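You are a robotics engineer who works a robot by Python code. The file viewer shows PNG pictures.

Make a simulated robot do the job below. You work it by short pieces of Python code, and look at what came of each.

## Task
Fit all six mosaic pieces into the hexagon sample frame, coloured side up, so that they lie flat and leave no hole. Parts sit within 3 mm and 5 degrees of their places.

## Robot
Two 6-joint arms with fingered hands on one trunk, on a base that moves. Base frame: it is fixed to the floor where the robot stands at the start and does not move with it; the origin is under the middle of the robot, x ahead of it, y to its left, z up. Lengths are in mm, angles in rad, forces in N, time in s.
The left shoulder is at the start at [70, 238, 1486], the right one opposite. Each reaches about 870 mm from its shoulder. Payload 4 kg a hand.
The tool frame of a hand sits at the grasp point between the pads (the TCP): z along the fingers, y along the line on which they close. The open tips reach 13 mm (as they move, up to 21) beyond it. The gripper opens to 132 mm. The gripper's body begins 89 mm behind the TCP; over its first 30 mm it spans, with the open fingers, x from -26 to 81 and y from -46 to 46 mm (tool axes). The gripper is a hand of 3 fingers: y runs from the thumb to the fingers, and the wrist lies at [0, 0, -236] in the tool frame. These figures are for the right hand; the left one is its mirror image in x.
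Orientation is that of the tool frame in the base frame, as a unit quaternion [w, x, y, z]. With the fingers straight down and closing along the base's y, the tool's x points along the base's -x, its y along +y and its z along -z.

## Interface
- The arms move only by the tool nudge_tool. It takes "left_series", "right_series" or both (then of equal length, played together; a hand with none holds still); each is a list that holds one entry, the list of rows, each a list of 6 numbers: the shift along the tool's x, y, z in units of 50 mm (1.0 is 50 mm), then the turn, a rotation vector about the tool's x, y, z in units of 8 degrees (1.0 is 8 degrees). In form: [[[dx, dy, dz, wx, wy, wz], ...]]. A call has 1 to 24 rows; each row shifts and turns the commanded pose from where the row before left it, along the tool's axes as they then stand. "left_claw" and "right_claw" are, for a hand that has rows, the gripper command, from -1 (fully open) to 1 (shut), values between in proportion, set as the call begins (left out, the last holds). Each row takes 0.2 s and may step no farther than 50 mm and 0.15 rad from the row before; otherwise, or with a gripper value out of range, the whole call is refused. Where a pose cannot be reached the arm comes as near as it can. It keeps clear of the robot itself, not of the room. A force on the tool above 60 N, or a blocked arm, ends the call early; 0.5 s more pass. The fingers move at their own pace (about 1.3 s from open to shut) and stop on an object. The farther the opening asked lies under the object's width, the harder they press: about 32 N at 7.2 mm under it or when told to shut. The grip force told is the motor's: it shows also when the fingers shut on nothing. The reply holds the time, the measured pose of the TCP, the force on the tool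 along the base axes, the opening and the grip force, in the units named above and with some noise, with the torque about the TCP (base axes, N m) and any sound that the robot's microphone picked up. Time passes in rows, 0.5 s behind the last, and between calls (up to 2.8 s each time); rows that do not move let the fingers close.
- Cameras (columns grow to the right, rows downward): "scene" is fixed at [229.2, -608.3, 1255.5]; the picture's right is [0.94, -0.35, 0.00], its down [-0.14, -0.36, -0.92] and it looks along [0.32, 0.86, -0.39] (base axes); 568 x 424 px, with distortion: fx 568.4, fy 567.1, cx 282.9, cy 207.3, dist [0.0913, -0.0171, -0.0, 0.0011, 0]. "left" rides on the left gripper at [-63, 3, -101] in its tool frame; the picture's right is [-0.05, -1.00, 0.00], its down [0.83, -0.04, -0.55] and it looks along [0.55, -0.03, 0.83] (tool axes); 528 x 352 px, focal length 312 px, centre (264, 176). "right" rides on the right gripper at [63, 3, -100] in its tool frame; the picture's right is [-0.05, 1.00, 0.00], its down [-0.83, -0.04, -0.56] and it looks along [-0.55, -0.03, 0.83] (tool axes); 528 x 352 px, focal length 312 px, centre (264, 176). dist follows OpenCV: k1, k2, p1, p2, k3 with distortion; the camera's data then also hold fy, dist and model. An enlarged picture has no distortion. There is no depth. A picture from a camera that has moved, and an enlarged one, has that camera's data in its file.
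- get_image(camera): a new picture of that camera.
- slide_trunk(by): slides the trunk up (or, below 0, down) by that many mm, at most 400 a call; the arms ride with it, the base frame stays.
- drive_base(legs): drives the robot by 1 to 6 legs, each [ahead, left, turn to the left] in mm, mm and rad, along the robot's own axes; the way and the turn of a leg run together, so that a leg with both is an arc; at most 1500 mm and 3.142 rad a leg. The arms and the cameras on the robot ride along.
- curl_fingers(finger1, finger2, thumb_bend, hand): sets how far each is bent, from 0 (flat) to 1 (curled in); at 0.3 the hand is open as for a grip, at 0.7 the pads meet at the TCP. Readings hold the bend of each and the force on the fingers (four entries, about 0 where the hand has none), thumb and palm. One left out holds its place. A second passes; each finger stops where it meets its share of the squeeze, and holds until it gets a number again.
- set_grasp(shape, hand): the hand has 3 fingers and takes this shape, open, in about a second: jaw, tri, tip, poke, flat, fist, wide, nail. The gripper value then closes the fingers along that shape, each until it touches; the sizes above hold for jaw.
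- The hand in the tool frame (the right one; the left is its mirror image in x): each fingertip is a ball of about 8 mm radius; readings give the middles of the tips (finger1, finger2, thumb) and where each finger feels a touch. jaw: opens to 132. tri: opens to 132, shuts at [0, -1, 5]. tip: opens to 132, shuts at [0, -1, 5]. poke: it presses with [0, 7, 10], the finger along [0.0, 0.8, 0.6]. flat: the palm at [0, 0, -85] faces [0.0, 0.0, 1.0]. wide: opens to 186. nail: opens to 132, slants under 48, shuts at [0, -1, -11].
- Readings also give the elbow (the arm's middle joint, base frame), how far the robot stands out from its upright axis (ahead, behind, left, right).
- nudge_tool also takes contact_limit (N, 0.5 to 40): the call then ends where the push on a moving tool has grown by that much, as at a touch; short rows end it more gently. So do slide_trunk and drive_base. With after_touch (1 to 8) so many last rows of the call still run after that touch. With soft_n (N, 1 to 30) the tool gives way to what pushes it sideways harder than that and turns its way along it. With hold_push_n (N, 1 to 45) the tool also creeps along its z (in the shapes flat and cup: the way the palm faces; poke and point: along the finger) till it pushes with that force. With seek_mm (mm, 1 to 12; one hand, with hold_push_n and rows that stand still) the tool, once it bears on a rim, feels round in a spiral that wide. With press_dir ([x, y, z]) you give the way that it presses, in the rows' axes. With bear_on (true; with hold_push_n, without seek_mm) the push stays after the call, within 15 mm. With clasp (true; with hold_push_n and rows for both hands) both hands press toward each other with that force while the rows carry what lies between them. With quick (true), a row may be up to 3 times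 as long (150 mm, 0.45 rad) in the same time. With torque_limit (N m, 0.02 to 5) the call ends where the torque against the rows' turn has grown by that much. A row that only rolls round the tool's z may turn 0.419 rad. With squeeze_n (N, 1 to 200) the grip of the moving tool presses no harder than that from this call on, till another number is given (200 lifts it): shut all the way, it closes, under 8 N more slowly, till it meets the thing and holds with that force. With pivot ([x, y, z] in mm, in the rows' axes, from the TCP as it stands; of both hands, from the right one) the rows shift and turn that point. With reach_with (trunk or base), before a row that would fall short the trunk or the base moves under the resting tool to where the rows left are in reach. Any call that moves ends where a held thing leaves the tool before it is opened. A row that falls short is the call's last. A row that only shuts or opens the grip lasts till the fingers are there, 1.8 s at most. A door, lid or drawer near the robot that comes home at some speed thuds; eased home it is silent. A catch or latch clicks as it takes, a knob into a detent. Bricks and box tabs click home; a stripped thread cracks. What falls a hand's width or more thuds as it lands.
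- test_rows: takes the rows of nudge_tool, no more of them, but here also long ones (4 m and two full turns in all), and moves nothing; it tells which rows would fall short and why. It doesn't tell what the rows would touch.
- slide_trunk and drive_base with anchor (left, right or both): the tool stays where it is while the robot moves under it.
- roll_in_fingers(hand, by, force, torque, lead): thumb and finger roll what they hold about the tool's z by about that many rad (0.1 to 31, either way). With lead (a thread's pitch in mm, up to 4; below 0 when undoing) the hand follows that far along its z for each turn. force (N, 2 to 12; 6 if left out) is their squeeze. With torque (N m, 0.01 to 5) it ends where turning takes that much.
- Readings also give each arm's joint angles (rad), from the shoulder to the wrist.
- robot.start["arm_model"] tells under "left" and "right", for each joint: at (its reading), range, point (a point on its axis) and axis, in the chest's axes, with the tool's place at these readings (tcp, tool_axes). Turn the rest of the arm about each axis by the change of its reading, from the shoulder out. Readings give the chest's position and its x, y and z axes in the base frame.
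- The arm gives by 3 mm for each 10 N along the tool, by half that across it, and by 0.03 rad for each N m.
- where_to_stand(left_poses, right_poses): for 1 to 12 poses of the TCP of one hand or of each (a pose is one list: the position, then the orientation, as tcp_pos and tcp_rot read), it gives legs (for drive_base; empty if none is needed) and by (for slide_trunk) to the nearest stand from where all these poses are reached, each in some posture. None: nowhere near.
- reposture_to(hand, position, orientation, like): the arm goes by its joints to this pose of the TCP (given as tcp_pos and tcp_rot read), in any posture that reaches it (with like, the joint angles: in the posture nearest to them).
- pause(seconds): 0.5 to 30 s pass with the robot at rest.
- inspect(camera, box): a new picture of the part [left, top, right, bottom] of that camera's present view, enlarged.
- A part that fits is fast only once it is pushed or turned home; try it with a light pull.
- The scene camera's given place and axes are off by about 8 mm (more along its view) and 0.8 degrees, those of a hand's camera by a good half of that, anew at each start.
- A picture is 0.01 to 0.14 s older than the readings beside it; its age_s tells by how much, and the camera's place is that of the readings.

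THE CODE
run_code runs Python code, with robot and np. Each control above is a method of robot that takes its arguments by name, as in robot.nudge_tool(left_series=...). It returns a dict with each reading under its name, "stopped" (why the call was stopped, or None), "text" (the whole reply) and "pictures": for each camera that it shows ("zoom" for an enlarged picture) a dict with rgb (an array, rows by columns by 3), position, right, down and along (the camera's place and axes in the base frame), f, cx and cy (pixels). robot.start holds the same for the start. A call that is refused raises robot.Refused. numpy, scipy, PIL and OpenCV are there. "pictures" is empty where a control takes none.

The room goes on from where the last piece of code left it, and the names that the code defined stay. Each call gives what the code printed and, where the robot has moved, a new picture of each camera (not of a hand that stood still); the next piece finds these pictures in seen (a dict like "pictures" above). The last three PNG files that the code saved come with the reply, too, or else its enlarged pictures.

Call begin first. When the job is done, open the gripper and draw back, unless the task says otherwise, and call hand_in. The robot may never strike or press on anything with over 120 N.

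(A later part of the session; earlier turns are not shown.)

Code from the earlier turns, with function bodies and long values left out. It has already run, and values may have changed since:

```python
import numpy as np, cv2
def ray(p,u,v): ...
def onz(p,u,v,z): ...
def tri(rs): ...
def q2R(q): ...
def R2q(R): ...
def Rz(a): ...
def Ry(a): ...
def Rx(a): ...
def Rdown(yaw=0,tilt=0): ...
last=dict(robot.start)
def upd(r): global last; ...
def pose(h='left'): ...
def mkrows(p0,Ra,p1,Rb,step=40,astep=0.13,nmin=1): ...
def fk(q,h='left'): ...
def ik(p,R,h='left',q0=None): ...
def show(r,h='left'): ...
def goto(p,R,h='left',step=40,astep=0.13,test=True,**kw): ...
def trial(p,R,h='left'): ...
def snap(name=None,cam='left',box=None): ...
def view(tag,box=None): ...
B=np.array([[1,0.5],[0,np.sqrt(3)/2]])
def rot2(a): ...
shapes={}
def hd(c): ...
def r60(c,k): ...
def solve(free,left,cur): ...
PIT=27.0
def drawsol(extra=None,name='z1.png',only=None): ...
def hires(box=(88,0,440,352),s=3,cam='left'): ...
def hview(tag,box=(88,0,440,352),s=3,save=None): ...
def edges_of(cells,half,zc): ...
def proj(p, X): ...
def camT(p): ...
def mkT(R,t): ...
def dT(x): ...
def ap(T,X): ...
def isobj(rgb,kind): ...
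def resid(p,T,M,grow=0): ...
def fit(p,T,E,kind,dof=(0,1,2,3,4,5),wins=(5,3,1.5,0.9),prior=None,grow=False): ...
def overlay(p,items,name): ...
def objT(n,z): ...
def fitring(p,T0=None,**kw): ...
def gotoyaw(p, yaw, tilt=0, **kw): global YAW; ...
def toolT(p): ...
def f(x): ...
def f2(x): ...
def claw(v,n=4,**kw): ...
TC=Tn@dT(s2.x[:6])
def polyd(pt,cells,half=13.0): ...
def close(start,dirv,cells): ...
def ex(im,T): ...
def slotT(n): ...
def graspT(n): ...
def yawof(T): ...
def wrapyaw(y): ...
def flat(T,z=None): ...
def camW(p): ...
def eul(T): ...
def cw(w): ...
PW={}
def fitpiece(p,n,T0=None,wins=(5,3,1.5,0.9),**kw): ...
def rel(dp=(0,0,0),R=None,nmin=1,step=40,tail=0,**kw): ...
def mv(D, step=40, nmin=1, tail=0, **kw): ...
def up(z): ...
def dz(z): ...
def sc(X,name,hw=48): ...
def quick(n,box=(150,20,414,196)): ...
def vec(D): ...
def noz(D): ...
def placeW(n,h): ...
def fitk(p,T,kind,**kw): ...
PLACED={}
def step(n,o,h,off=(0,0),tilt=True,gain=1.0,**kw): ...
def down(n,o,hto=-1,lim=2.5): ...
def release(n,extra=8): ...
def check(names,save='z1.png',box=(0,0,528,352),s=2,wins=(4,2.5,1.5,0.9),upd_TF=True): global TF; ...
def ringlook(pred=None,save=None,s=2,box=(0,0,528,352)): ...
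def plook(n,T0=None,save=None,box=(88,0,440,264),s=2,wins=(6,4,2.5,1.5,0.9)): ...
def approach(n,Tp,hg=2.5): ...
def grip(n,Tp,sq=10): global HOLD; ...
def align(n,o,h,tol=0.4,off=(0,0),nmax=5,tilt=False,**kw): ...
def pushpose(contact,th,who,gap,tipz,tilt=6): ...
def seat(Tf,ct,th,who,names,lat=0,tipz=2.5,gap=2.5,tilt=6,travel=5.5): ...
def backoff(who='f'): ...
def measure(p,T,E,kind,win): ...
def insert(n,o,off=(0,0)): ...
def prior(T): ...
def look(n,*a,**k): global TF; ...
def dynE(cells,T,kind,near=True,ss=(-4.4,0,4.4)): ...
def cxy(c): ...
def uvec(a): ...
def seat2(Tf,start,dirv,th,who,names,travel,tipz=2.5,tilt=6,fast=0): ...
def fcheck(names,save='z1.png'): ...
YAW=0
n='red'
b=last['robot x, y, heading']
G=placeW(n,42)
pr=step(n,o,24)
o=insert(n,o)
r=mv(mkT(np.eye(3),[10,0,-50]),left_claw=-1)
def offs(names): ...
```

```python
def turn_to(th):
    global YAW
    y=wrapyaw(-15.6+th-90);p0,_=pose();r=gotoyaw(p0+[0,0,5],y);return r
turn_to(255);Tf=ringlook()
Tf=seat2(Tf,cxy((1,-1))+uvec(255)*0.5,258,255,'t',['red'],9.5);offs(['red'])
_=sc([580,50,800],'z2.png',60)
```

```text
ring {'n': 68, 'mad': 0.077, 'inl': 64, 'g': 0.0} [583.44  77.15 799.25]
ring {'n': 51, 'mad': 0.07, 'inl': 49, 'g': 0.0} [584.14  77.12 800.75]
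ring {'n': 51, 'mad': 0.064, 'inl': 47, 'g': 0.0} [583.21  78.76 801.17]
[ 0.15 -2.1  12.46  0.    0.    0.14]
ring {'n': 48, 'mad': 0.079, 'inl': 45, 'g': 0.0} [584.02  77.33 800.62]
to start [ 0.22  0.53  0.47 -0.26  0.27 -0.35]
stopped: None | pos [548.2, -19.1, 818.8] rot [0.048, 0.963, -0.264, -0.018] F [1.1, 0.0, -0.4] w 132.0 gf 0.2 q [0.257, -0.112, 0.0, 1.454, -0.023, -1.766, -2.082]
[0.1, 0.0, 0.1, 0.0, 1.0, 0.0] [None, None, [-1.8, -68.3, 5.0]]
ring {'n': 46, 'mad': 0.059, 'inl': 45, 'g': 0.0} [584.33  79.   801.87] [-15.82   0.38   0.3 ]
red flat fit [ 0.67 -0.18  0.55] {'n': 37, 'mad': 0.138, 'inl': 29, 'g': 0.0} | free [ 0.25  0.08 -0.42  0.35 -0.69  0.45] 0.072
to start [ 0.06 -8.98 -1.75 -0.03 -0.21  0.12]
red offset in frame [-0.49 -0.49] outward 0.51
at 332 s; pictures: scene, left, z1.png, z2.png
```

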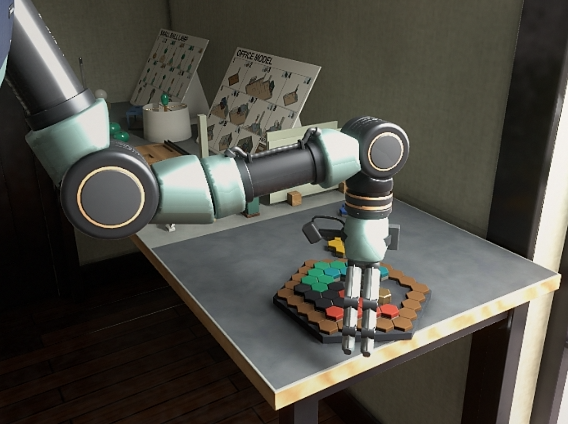

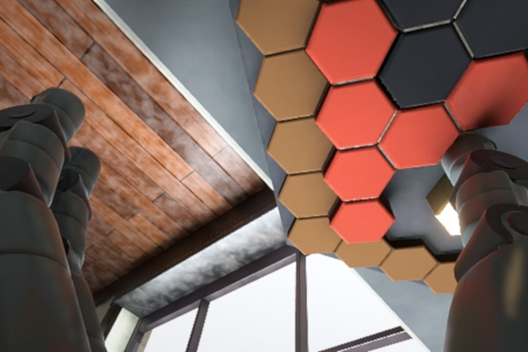

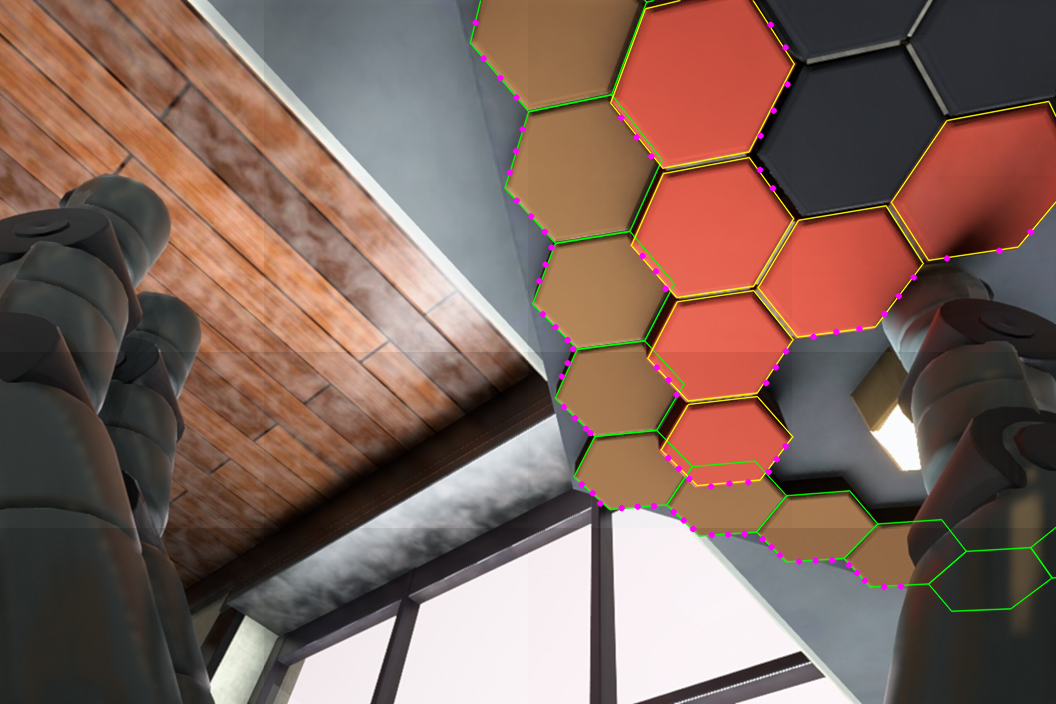

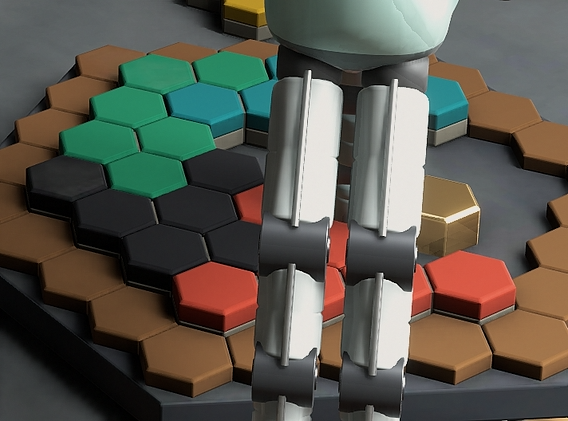

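```python
backoff('t')
r=gotoyaw([580,60,885],-100);r=gotoyaw([600,65,885],0);
r=goto([590,72,880],Rdown(0,33.5));show(r)
p,Tr=fcheck(['green','teal','black','red'])
```

```text
stopped: None | pos [589.9, 72.2, 880.2] rot [0.289, 0.0, 0.957, 0.004] F [-0.4, 0.1, -0.5] w 132.0 gf 0.1 q [-0.052, 0.11, 0.0, 1.899, 0.089, -1.255, 1.602]
ring {'n': 136, 'mad': 0.025, 'inl': 136, 'g': 0.0} [582.86  74.53 798.65] [-15.75   0.07  -0.16]
green flat fit [ 0.01 -0.53  0.22] {'n': 42, 'mad': 0.05, 'inl': 33, 'g': 0.0} | free [-0.01  0.02  1.31 -0.12 -0.94  0.54] 0.039
teal flat fit [ 0.54 -0.38  0.01] {'n': 39, 'mad': 0.045, 'inl': 35, 'g': 0.0} | free [ 0.36 -0.11  0.59 -0.23 -0.13  0.01] 0.021
black flat fit [ 0.1  -0.83  0.41] {'n': 67, 'mad': 0.138, 'inl': 52, 'g': 0.0} | free [-0.18 -0.63  1.5   0.94  0.97  0.59] 0.063
red flat fit [ 0.56 -0.29 -0.12] {'n': 45, 'mad': 0.06, 'inl': 38, 'g': 0.0} | free [ 0.58 -0.09  0.86 -1.74  1.61 -0.37] 0.054
green offset in frame [-0.47  0.26] outward 0.52
teal offset in frame [0.06 0.65] outward 0.64
black offset in frame [-0.77  0.33] outward 0.56
red offset in frame [-0.53 -0.34] outward 0.36
at 344 s; pictures: scene, left, z1.png
```

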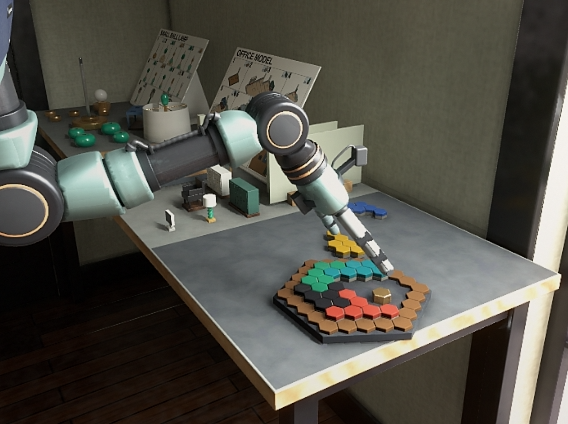

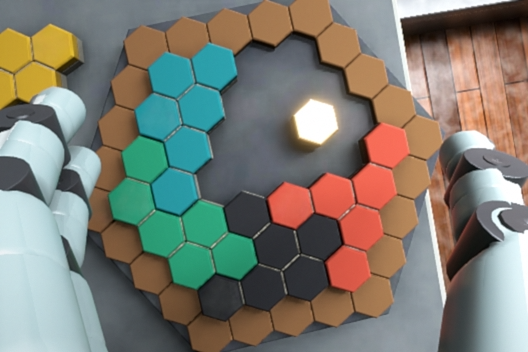

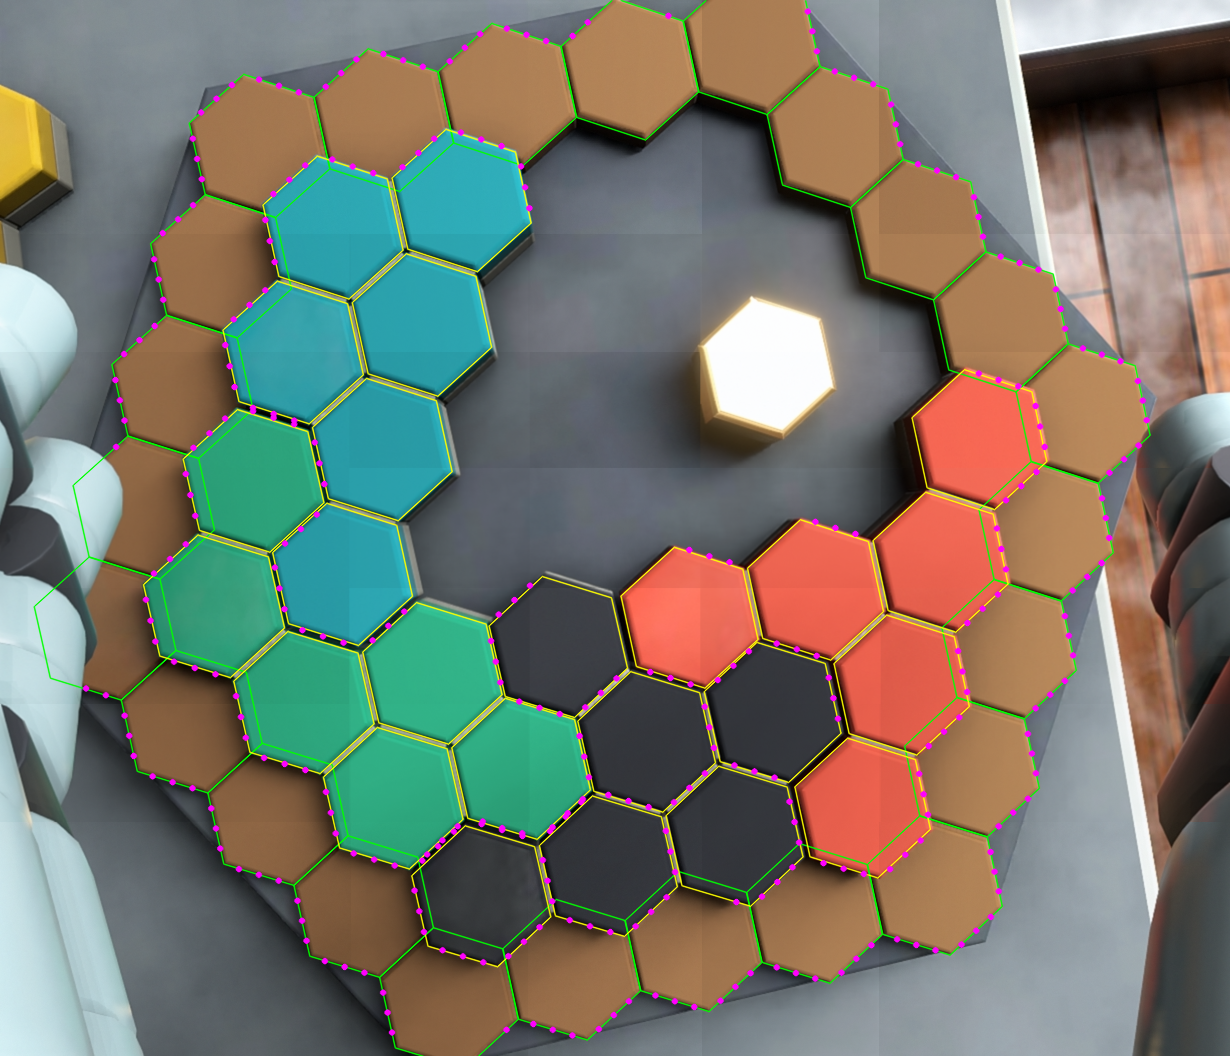

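```python
r=goto([650,100,880],Rdown(0));YAW=0;show(r)
b=last['robot x, y, heading'];r=upd(robot.drive_base(legs=[[135-b[0],60-b[1],0]]));print(r['stopped'],r['robot x, y, heading'],r['left_tcp_pos'])
n='blue';G=PW[n]@graspT(n)
r=gotoyaw([745,375,868],-38,left_claw=cw(64));show(r)
r=upd(robot.slide_trunk(by=-70,anchor='left'));print(r['chest position'])
r=gotoyaw([G[0,3],G[1,3],845],wrapyaw(yawof(G)));show(r)
Tp,W,i=plook(n,save='z1.png')
```

```text
stopped: None | pos [649.1, 100.3, 879.8] rot [-0.001, 0.0, 1.0, 0.0] F [-0.6, 0.7, -0.2] w 132.0 gf 0.2 q [0.576, 0.119, 0.0, 1.173, 0.101, -1.752, 1.518]
None [134.9, 54.8, 0.002] [718.1, 350.8, 878.7]
stopped: None | pos [744.1, 374.3, 870.7] rot [-0.001, 0.325, 0.946, 0.0] F [0.2, -0.2, 0.0] w 68.1 gf 0.4 q [0.696, 0.152, 0.0, 0.934, 0.119, -1.635, 0.812]
[134.7, 52.8, 1272.9]
stopped: None | pos [752.7, 384.6, 846.2] rot [-0.002, 0.329, 0.944, 0.0] F [-0.2, 0.0, -0.2] w 64.4 gf 0.0 q [0.745, 0.175, 0.0, 0.986, 0.131, -1.738, 0.799]
blue {'n': 37, 'mad': 0.041, 'inl': 37, 'g': 0.0} [783.56 344.25 794.09] [-8.18 -0.16  0.04]
at 352 s; pictures: scene, right, left, z1.png
```

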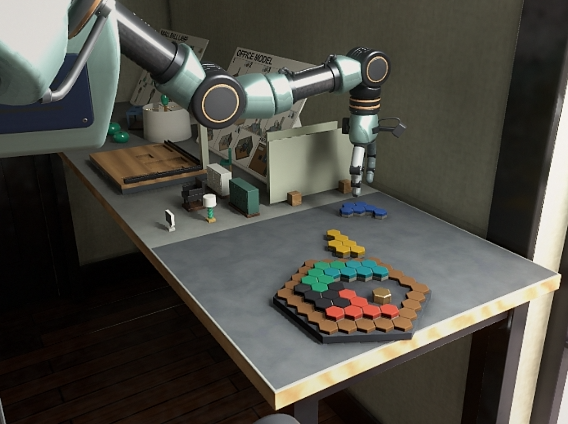

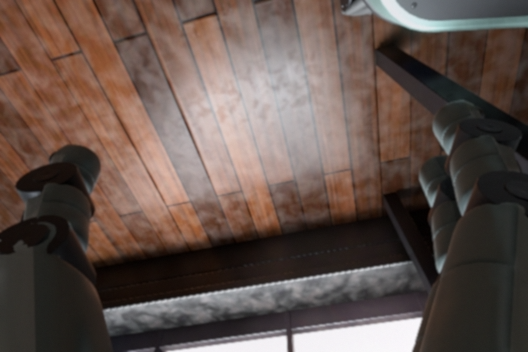

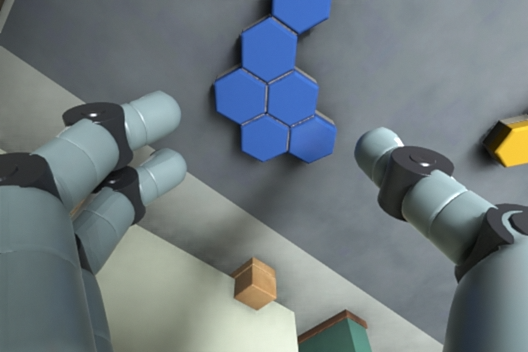

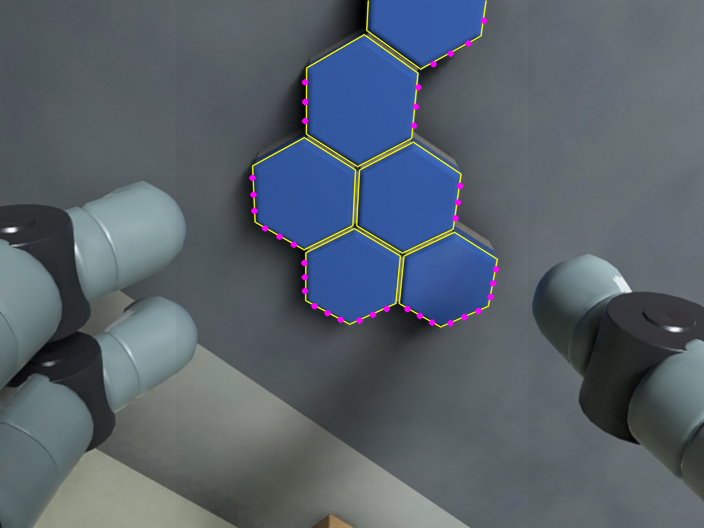

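```python
Tp=approach(n,Tp,2.2);grip(n,Tp)
```

```text
blue {'n': 33, 'mad': 0.037, 'inl': 33, 'g': 0.0} [783.12 344.25 794.02] [-8.17  0.09 -0.05]
to go [-0.09 -0.47 11.46  0.53  0.25 -0.11]
blue {'n': 34, 'mad': 0.043, 'inl': 34, 'g': 0.0} [783.21 344.32 796.27] [-8.09  0.06 -0.07]
to go [ 0.93  0.23 -1.06  0.53  0.22 -0.19]
blue {'n': 33, 'mad': 0.043, 'inl': 33, 'g': 0.0} [783.92 344.17 795.7 ] [-8.02  0.11 -0.01]
to go [-0.13  0.44 -0.05  0.58  0.15  0.32]
stopped: None | pos [754.5, 382.8, 797.7] rot [0.002, 0.323, 0.946, 0.004] F [-0.7, 0.2, -0.4] w 45.6 gf 9.6 q [0.74, 0.159, 0.0, 0.843, 0.113, -1.581, 0.799]
[3.6, 5.8, 0.0, 0.0, 8.5, 0.0] [[-5.3, 26.7, 5.8], [9.0, 26.2, 5.3], [0.6, -25.1, 3.7]]
stopped: None | pos [752.8, 382.1, 827.3] rot [0.002, 0.323, 0.946, 0.004] F [-0.5, -0.3, -0.4] w 45.3 gf 10.0 q [0.731, 0.166, 0.0, 0.949, 0.12, -1.679, 0.808]
[3.6, 5.5, 0.0, 0.0, 8.4, 0.0] [[-6.4, 25.5, 5.0], [8.9, 25.9, 5.2], [-0.5, -24.5, 5.2]] [-0.33, 0.08, -0.75]
{'n': 32, 'mad': 0.033, 'inl': 30, 'g': 0.0} hold vs plan [-0.14 -0.2  -2.46 -0.01 -0.9   0.22]
at 361 s; pictures: scene, left, z1.png, z2.png
```

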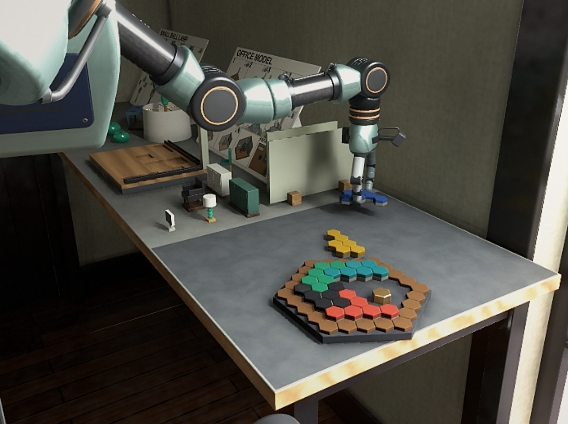

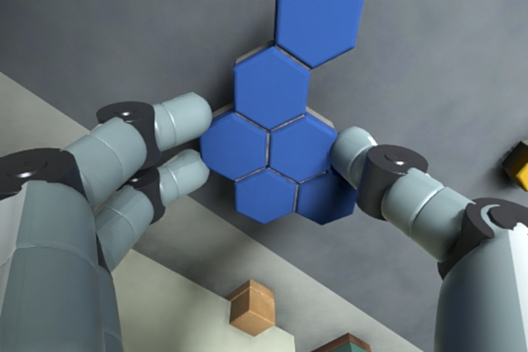

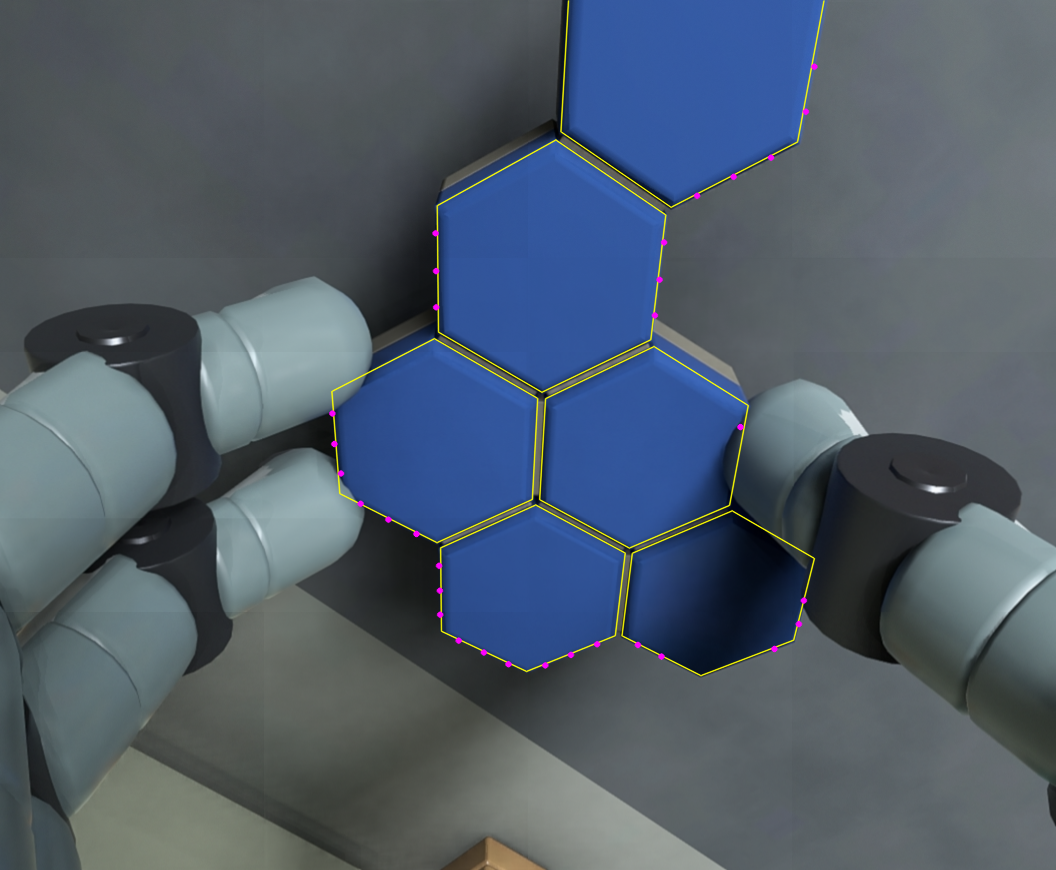

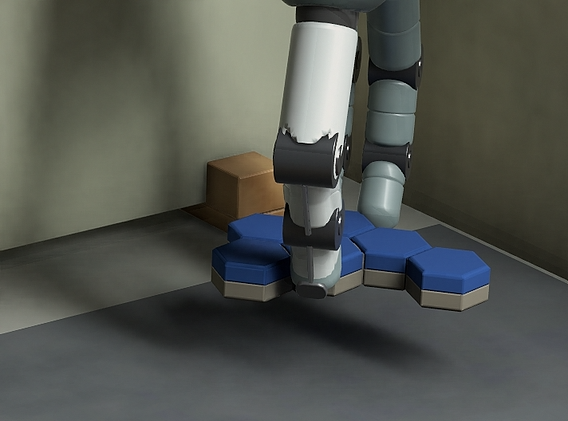

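```python
r=upd(robot.slide_trunk(by=70));show(r)
r=gotoyaw([690,300,880],-80,step=25,astep=0.1);show(r)
b=last['robot x, y, heading'];r=upd(robot.drive_base(legs=[[115-b[0],-180-b[1],0]]));print(r['stopped'],r['robot x, y, heading'],r['left_tcp_pos'],r['left_gripper_width'])
G=placeW(n,42)
r=gotoyaw(G[:3,3],wrapyaw(yawof(G)),step=25,astep=0.1);show(r)
o=look(n,None,wins=(5,3,2,0.9));pr=step(n,o,24);o=look(n,pred=pr,wins=(3,2,1.5,0.9))
_=sc(pose()[0],'z2.png',60)
```

```text
stopped: None | pos [753.5, 383.8, 896.0] rot [0.002, 0.323, 0.946, 0.003] F [-0.5, -0.8, -0.4] w 45.3 gf 9.9 q [0.733, 0.166, 0.0, 0.951, 0.12, -1.682, 0.808]
stopped: None | pos [691.6, 300.5, 880.6] rot [0.0, 0.643, 0.766, -0.001] F [-0.8, 0.0, -0.8] w 45.3 gf 10.1 q [0.48, 0.014, 0.0, 1.339, 0.014, -1.819, 0.164]
None [112.9, -181.5, 0.003] [672.3, 63.5, 882.5] 45.3
stopped: None | pos [646.9, 57.3, 848.8] rot [0.0, 0.8, 0.6, 0.001] F [-0.3, 0.7, -1.6] w 45.3 gf 9.3 q [0.38, -0.002, 0.0, 1.389, -0.002, -1.765, -0.284]
piece {'n': 33, 'mad': 0.032, 'inl': 31, 'g': 0.0} slip [ 0.06  0.18 -0.18 -0.66  0.38  0.18]
ring {'n': 50, 'mad': 0.048, 'inl': 50, 'g': 0.0} [581.25  72.89 799.14] [-15.56   0.16   0.05]
>> piece vs slot (z = height over floor) [-2.28  2.2  39.13  0.04  1.13 -0.04]
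move [-3.05 -0.83 15.13 -0.54 -0.99 -0.04]
piece {'n': 29, 'mad': 0.055, 'inl': 27, 'g': 0.0} slip [ 0.03 -0.09  0.12  0.16 -0.07 -0.04]
ring {'n': 61, 'mad': 0.048, 'inl': 60, 'g': 0.0} [581.64  73.31 800.  ] [-15.52   0.07   0.15]
>> piece vs slot (z = height over floor) [ 0.65 -0.26 23.31 -0.09 -0.09 -0.05]
at 370 s; pictures: scene, right, left, z1.png, z2.png
```

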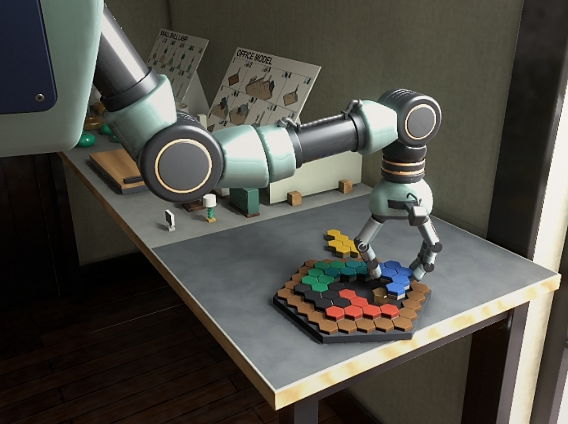

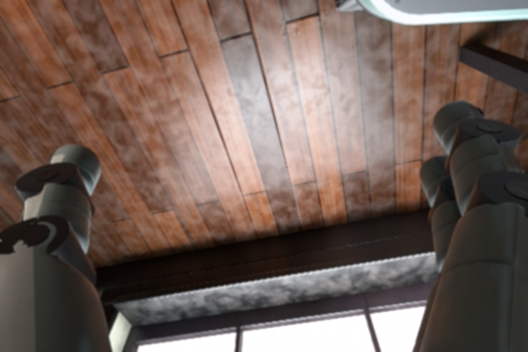

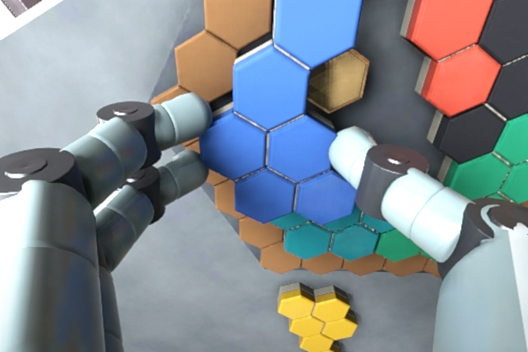

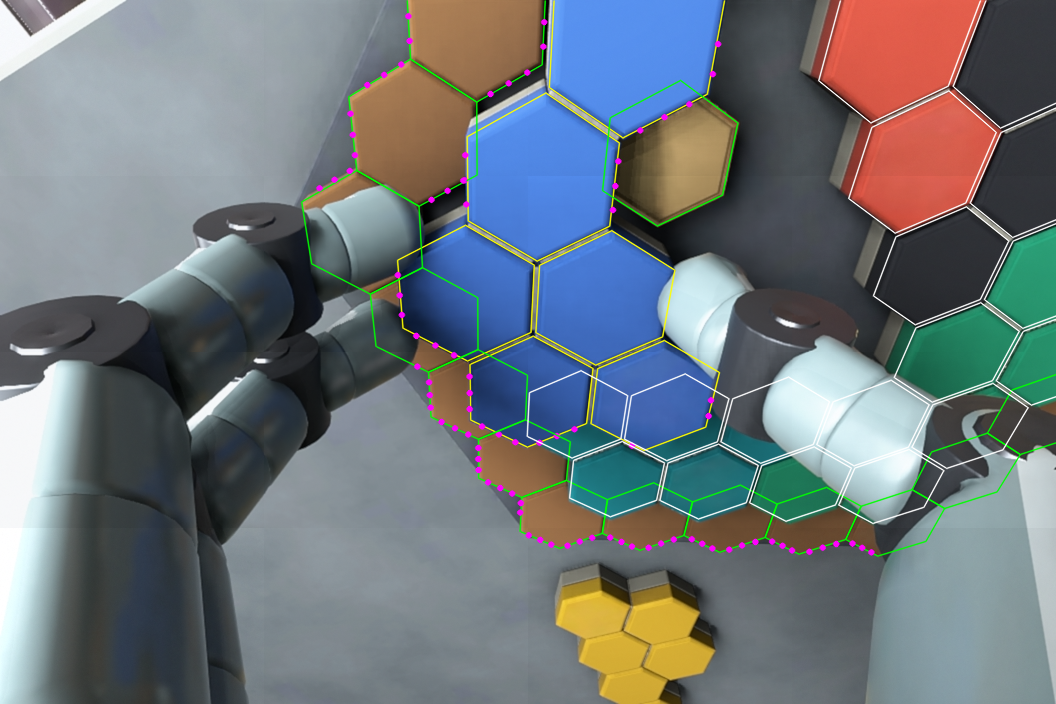

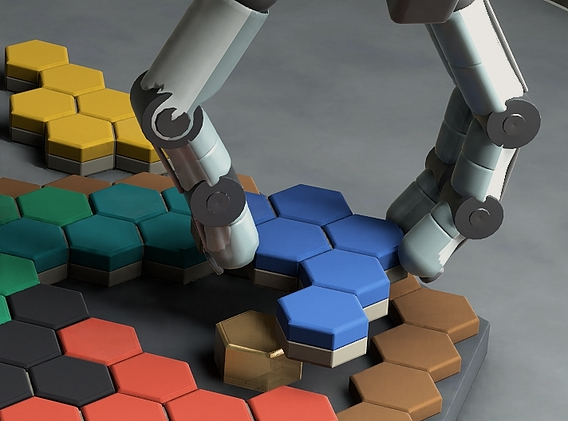

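```python
o=align(n,o,17.3,tol=0.5,nmax=5)
r=down(n,o,hto=8.5);o=look(n,wins=(3,2,1.5,0.9))
if not r['stopped']:
    o=align(n,o,o['E'][2,3],tol=0.6,nmax=2,contact_limit=2.5)
    r=down(n,o,hto=0);o=look(n,wins=(3,2,1.5,0.9));print(last['left_mean force'])
_=sc(pose()[0],'z2.png',60)
```

```text
move [ 0.42 -0.11  6.01  0.    0.   -0.05]
piece {'n': 30, 'mad': 0.04, 'inl': 28, 'g': 0.0} slip [-0.03 -0.06 -0.15  0.32 -0.09 -0.06]
ring {'n': 58, 'mad': 0.059, 'inl': 57, 'g': 0.0} [581.96  73.48 797.96] [-15.49   0.07   0.26]
>> piece vs slot (z = height over floor) [ 0.92 -0.27 17.73  0.19 -0.29 -0.14]
move [ 0.43 -0.11 -0.01  0.    0.   -0.14]
piece {'n': 29, 'mad': 0.046, 'inl': 27, 'g': 0.0} slip [ 0.02 -0.01  0.03 -0.03  0.02  0.01]
ring {'n': 58, 'mad': 0.056, 'inl': 57, 'g': 0.0} [580.68  74.27 799.66] [-15.5    0.1    0.23]
>> piece vs slot (z = height over floor) [ 0.15  0.29 18.68  0.2  -0.25 -0.13]
move [ 0.03 -0.17  1.38  0.    0.   -0.13]
piece {'n': 30, 'mad': 0.046, 'inl': 27, 'g': 0.0} slip [ 0.02 -0.01  0.04  0.05 -0.06 -0.01]
ring {'n': 61, 'mad': 0.048, 'inl': 61, 'g': 0.0} [580.96  72.78 801.77] [-15.62  -0.05   0.17]
>> piece vs slot (z = height over floor) [-0.3  -0.56 16.21  0.22 -0.17  0.4 ]
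move [-0.05  0.32 -1.09  0.    0.    0.39]
piece {'n': 29, 'mad': 0.044, 'inl': 28, 'g': 0.0} slip [ 0.01  0.02  0.05 -0.1   0.04  0.03]
ring {'n': 59, 'mad': 0.054, 'inl': 59, 'g': 0.0} [580.22  73.68 800.88] [-15.5    0.04   0.25]
>> piece vs slot (z = height over floor) [ 0.24  0.15 17.37  0.04 -0.18 -0.11]
stopped: None | pos [645.1, 54.8, 819.0] rot [0.007, 0.798, 0.602, -0.004] F [-0.2, 0.0, -0.9] w 45.3 gf 9.9 q [0.37, 0.0, 0.0, 1.311, 0.017, -1.677, -0.281]
[3.7, 5.6, 0.0, 0.1, 8.1, 0.1] [[-6.2, 26.3, 5.0], [9.1, 25.6, 4.7], [-0.4, -26.2, 5.1]]
piece {'n': 30, 'mad': 0.039, 'inl': 27, 'g': 0.0} slip [ 0.16  0.03  0.26  0.02 -0.09  0.03]
ring {'n': 55, 'mad': 0.052, 'inl': 53, 'g': 0.0} [580.69  73.23 799.56] [-15.56   0.03   0.14]
>> piece vs slot (z = height over floor) [ 0.72  0.04  9.06  0.08 -0.15 -0.03]
move [ 0.27 -0.18 -0.01  0.    0.   -0.03]
piece {'n': 29, 'mad': 0.038, 'inl': 26, 'g': 0.0} slip [ 0.01 -0.08  0.16  0.06 -0.15 -0.06]
ring {'n': 60, 'mad': 0.042, 'inl': 59, 'g': 0.0} [581.26  73.69 799.84] [-15.54   0.04   0.19]
>> piece vs slot (z = height over floor) [-0.62 -0.44  9.11  0.14 -0.35 -0.11]
move [-0.13  0.31  0.    0.    0.   -0.11]
piece {'n': 29, 'mad': 0.043, 'inl': 26, 'g': 0.0} slip [-0.01  0.06 -0.26  0.07  0.15  0.05]
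ring {'n': 57, 'mad': 0.048, 'inl': 55, 'g': 0.0} [580.56  72.64 800.37] [-15.54   0.03   0.19]
>> piece vs slot (z = height over floor) [ 0.03  0.45  8.83  0.2  -0.2  -0.05]
stopped: stopped in row 10 (left hand): the force on the tool changed by as much as was asked; the commanded pose now lies on the row's line, as far along as the tool got | pos [645.0, 55.6, 814.0] rot [0.008, 0.798, 0.602, -0.003] F [0.2, -0.3, -0.5] w 45.3 gf 10.4 q [0.37, 0.0, 0.0, 1.293, 0.017, -1.658, -0.281]
[3.8, 7.1, 0.1, 0.0, 8.8, 0.1] [[-6.1, 25.7, 4.5], [8.4, 26.9, 5.9], [0.0, -25.4, 4.7]]
piece {'n': 28, 'mad': 0.034, 'inl': 25, 'g': 0.0} slip [-0.11  0.15 -0.61 -0.08  0.85  0.12]
ring {'n': 56, 'mad': 0.057, 'inl': 52, 'g': 0.0} [580.59  74.16 800.53] [-15.61  -0.01  -0.05]
>> piece vs slot (z = height over floor) [0.63 0.24 2.88 0.28 0.83 0.14]
[0.2, -0.01, 0.07]
at 383 s; pictures: scene, left, z1.png, z2.png
```

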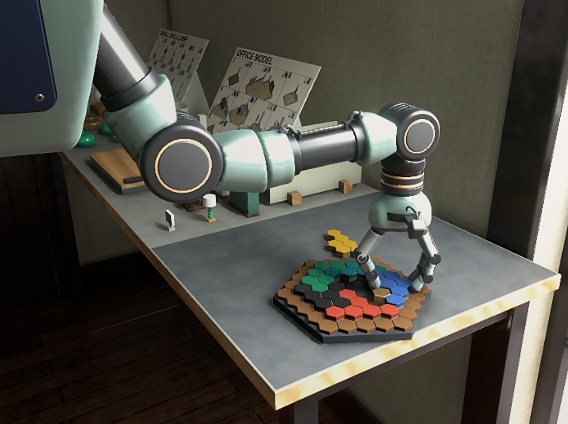

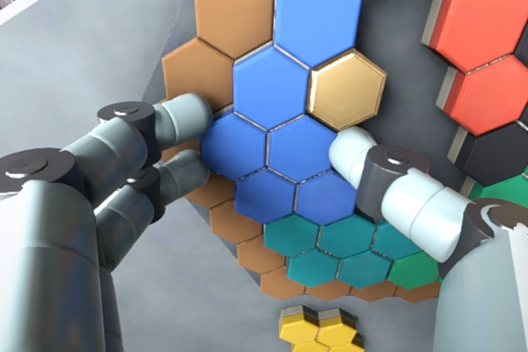

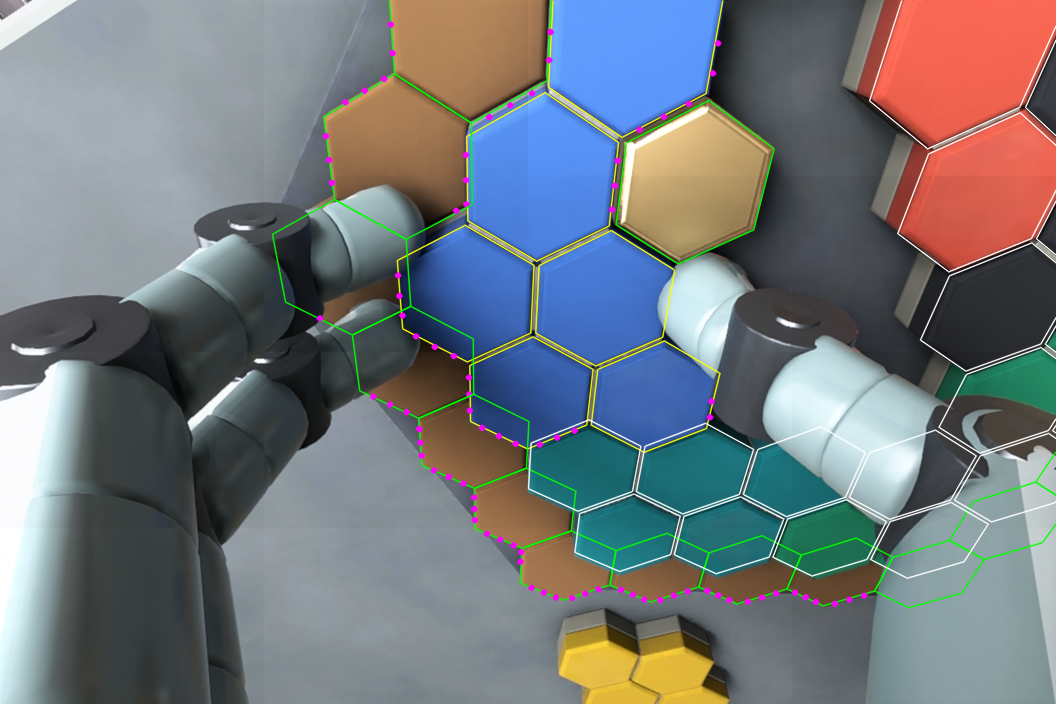

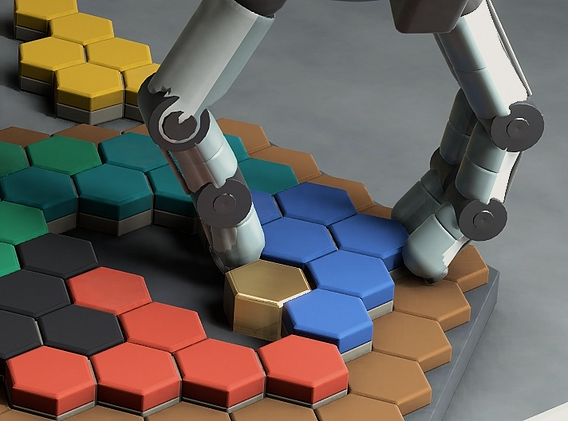

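```python
release(n,7)
r=mv(dz(-20),step=4);r=mv(mkT(np.eye(3),[-20,-25,-55]),left_claw=-1)
PLACED['blue']=slotT('blue')@up(8)
p,Tr=check(['teal','red','blue'],wins=(3,2,1.2,0.8));offs(['teal','red','blue'])
_=sc([610,70,800],'z2.png',60)
```

```text
stopped: None | pos [644.9, 55.5, 814.1] rot [0.007, 0.798, 0.602, -0.004] F [0.3, 0.3, -1.0] w 56.1 gf 0.0 q [0.37, 0.0, 0.0, 1.293, 0.017, -1.66, -0.281]
ring {'n': 106, 'mad': 0.049, 'inl': 104, 'g': 0.0} [583.39  73.76 796.08] [-15.55   0.2    0.1 ]
teal flat fit [ 0.99 -0.28 -0.42] {'n': 31, 'mad': 0.095, 'inl': 27, 'g': 0.0} | free [ 0.29 -0.24  0.96  0.85  0.38  0.02] 0.081
red flat fit [ 0.42 -0.52  0.3 ] {'n': 31, 'mad': 0.06, 'inl': 28, 'g': 0.0} | free [ 0.51  0.08  1.78  0.39 -0.55  0.33] 0.058
blue flat fit [ 0.11 -0.08  0.55] {'n': 30, 'mad': 0.043, 'inl': 21, 'g': 0.0} | free [ 0.79 -1.04  2.66 -0.61 -0.47  0.63] 0.058
teal offset in frame [-0.25  1.  ] outward 0.87
red offset in frame [-0.66 -0.1 ] outward 0.13
blue offset in frame [-0.01 -0.14] outward -0.0
at 388 s; pictures: scene, left, z1.png, z2.png
```

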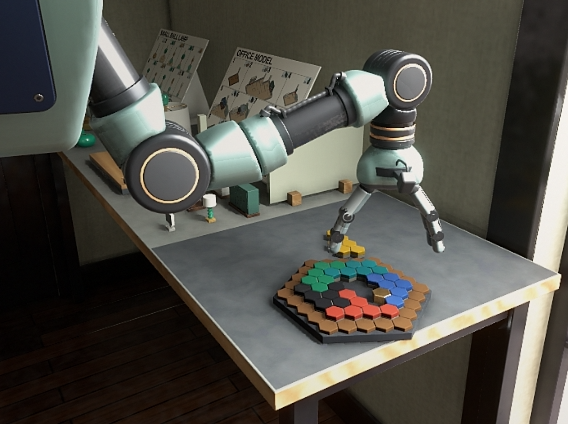

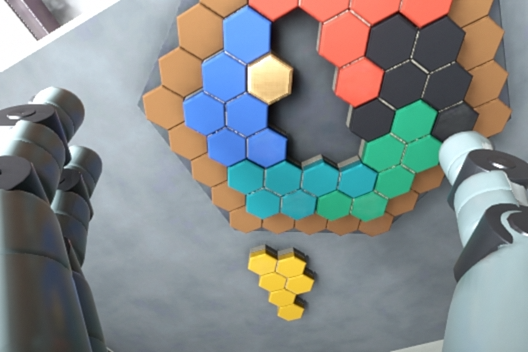

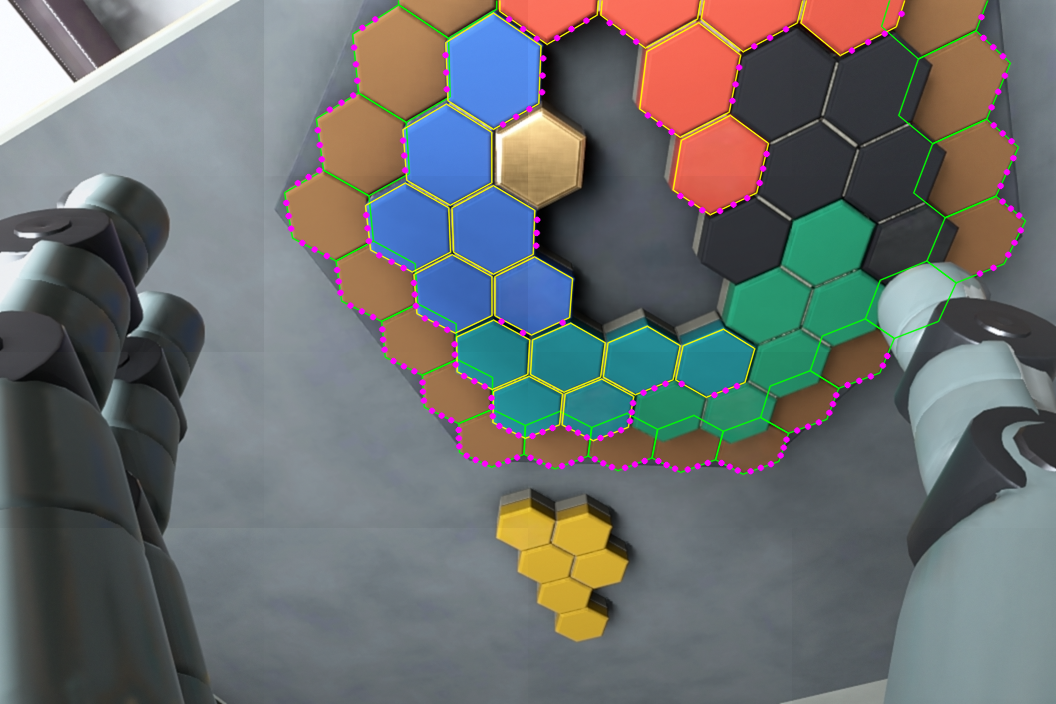

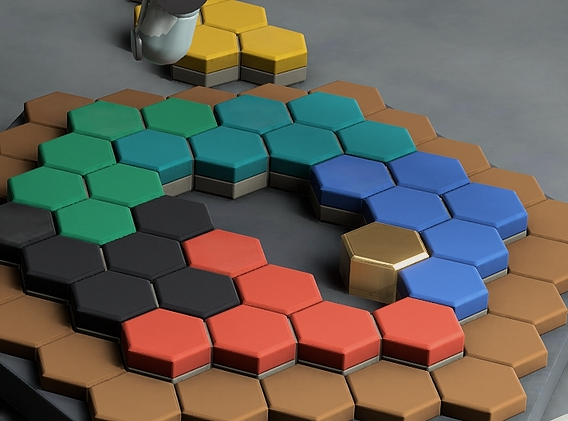

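```python
Tf=seat2(TC@Tr,cxy((1,0))+uvec(15)*1.0,10,0,'t',['blue'],8.0);offs(['blue'])
backoff('t')
r=gotoyaw([630,70,885],0);
r=goto([592,72,880],Rdown(0,33.5));show(r)
p,Tr=fcheck(['green','teal','black','red','blue'])
```

```text
ring {'n': 55, 'mad': 0.043, 'inl': 55, 'g': 0.0} [580.13  74.65 800.23]
ring {'n': 54, 'mad': 0.044, 'inl': 53, 'g': 0.0} [579.18  73.35 799.93]
[-1.39 -0.8  13.62  0.    0.   -0.03]
ring {'n': 52, 'mad': 0.029, 'inl': 52, 'g': 0.0} [579.5   73.03 800.65]
to start [ 0.57 -0.17  0.11 -0.11 -0.09 -0.03]
stopped: None | pos [684.5, 46.8, 819.6] rot [0.041, 0.796, 0.603, 0.031] F [-0.3, -0.2, -0.1] w 131.3 gf 0.0 q [0.429, -0.014, 0.0, 1.22, 0.016, -1.548, -0.271]
[0.0, 0.0, 0.0, 0.0, 0.2, 0.0] None
ring {'n': 51, 'mad': 0.044, 'inl': 51, 'g': 0.0} [579.01  74.4  800.21] [-15.72   0.03  -0.1 ]
blue flat fit [-0.2  -0.15  0.53] {'n': 21, 'mad': 0.09, 'inl': 19, 'g': 0.0} | free [ 0.39 -0.07  0.65 -0.28  0.11  0.52] 0.044
to start [-1.82 -6.99  0.86 -0.11 -0.1   0.  ]
blue offset in frame [-0.23  0.1 ] outward -0.24
stopped: None | pos [589.4, 73.5, 880.8] rot [0.29, 0.0, 0.957, -0.001] F [0.3, -0.2, 0.1] w 131.3 gf 0.0 q [-0.202, 0.073, 0.0, 2.046, 0.056, -1.255, 1.604]
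ring {'n': 135, 'mad': 0.027, 'inl': 135, 'g': 0.0} [584.08  74.49 797.94] [-15.6    0.14   0.02]
green flat fit [ 0.01 -0.53  0.22] {'n': 42, 'mad': 0.052, 'inl': 33, 'g': 0.0} | free [-0.02  0.01  1.25 -0.15 -0.91  0.52] 0.039
teal flat fit [ 0.54 -0.4  -0.02] {'n': 39, 'mad': 0.051, 'inl': 36, 'g': 0.0} | free [ 0.34 -0.09  0.64 -0.3  -0.14 -0.04] 0.034
black flat fit [ 0.09 -0.83  0.44] {'n': 68, 'mad': 0.127, 'inl': 55, 'g': 0.0} | free [-0.13 -0.76  0.98  0.7   0.53  0.63] 0.093
red flat fit [ 0.56 -0.29 -0.11] {'n': 45, 'mad': 0.076, 'inl': 38, 'g': 0.0} | free [ 0.58 -0.08  0.84 -1.69  1.56 -0.36] 0.055
blue flat fit [ 0.3  -0.03  0.67] {'n': 36, 'mad': 0.048, 'inl': 30, 'g': 0.0} | free [-0.06 -0.46  0.96  0.18 -0.45  0.6 ] 0.046
green offset in frame [-0.46  0.26] outward 0.52
teal offset in frame [0.08 0.67] outward 0.66
black offset in frame [-0.77  0.34] outward 0.55
red offset in frame [-0.53 -0.35] outward 0.37
blue offset in frame [ 0.12 -0.28] outward 0.14
at 408 s; pictures: scene, left, z1.png
```

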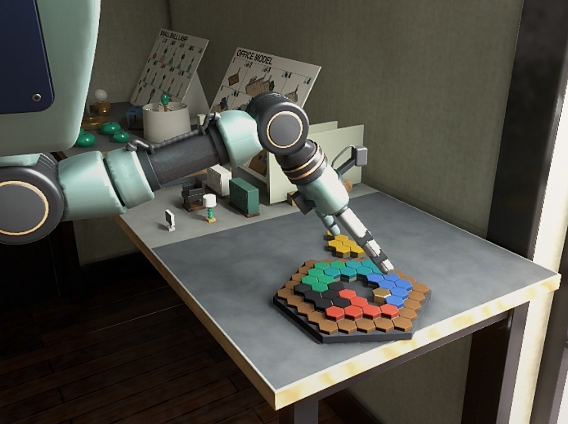

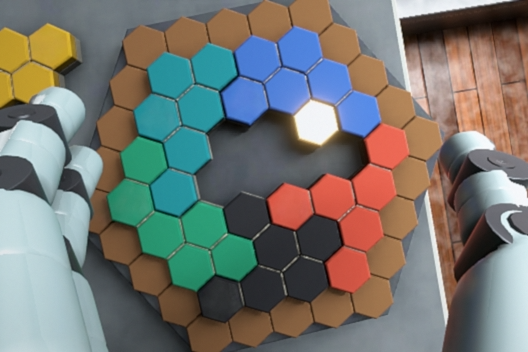

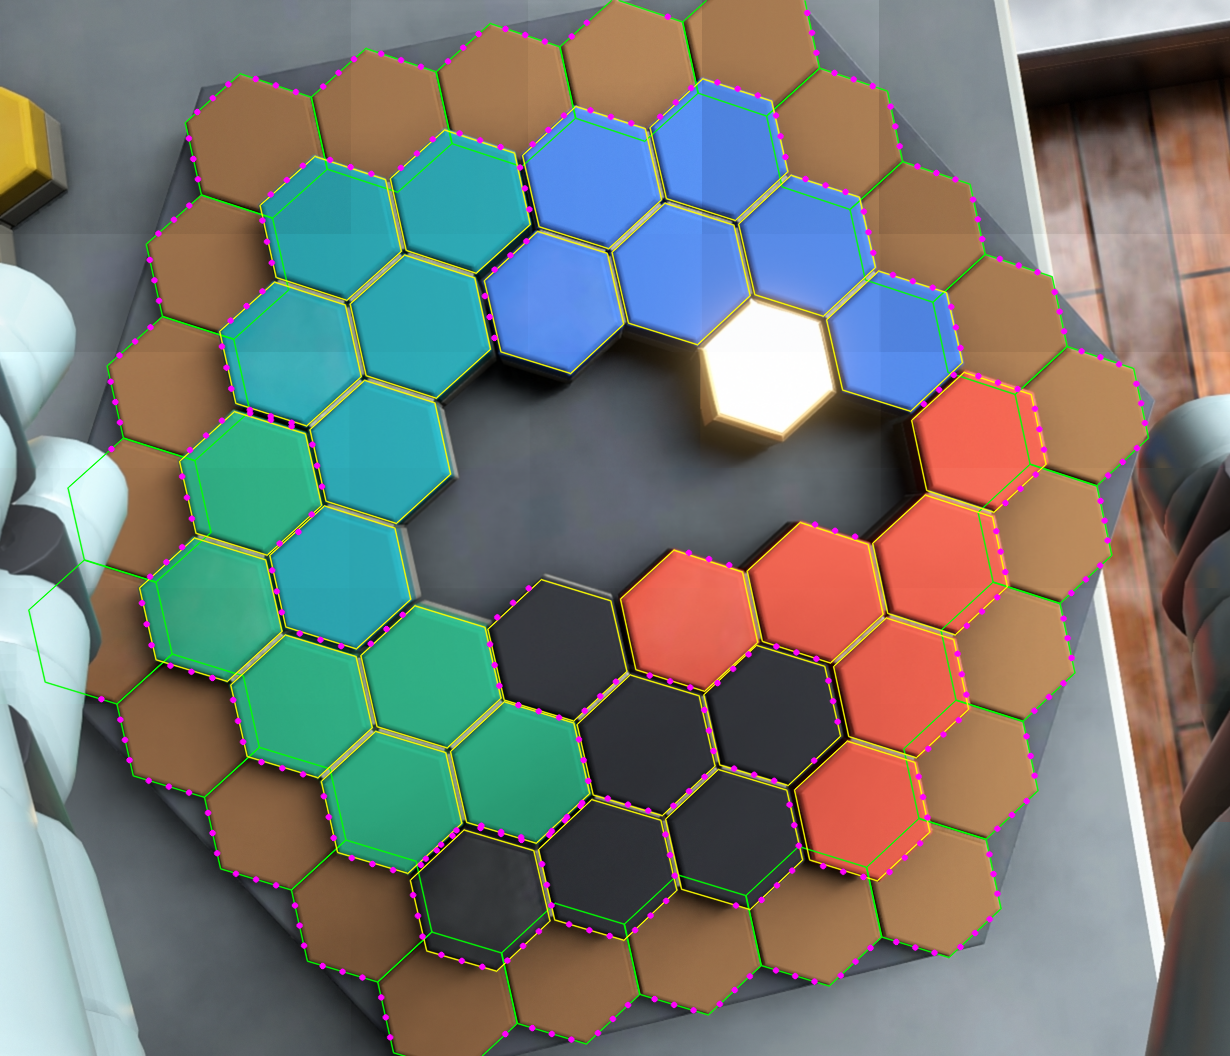

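```python
r=goto([630,70,880],Rdown(0));YAW=0
turn_to(30);Tf=ringlook()
Tf=seat2(Tf,cxy((1,0))+uvec(35)*2.0,35,30,'t',['blue'],9.3);offs(['blue'])
```

```text
ring {'n': 91, 'mad': 0.058, 'inl': 91, 'g': 0.0} [582.36  73.9  798.07]
ring {'n': 60, 'mad': 0.048, 'inl': 60, 'g': 0.0} [579.45  72.49 799.83]
ring {'n': 60, 'mad': 0.038, 'inl': 60, 'g': 0.0} [580.29  71.44 799.59]
[ 0.43 -0.1  12.63  0.    0.    0.1 ]
ring {'n': 59, 'mad': 0.037, 'inl': 59, 'g': 0.0} [580.65  71.48 801.18]
to start [ 0.06  0.18  0.35 -0.1   0.01 -0.41]
stopped: stopped in row 23 (left hand): the force on the tool changed by as much as was asked; the commanded pose now lies on the row's line, as far along as the tool got | pos [686.7, 85.9, 816.9] rot [0.031, 0.612, 0.789, 0.041] F [-1.1, -0.9, -0.4] w 131.2 gf 0.1 q [0.442, 0.045, 0.0, 1.192, 0.016, -1.532, 0.232]
[0.1, 0.1, 0.1, 0.0, 2.1, 0.1] [None, None, [-3.2, -68.1, 4.1]]
ring {'n': 58, 'mad': 0.031, 'inl': 58, 'g': 0.0} [579.32  72.02 800.09] [-15.61  -0.07   0.08]
blue flat fit [-0.64  0.34 -0.18] {'n': 24, 'mad': 0.067, 'inl': 19, 'g': 0.0} | free [ 0.24  0.89  1.27 -1.32  0.69 -0.14] 0.05
to start [ 0.   -7.75 -1.95 -0.2  -0.01  0.01]
blue offset in frame [-0.02  0.72] outward -0.07
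at 424 s; pictures: scene, left, z1.png
```

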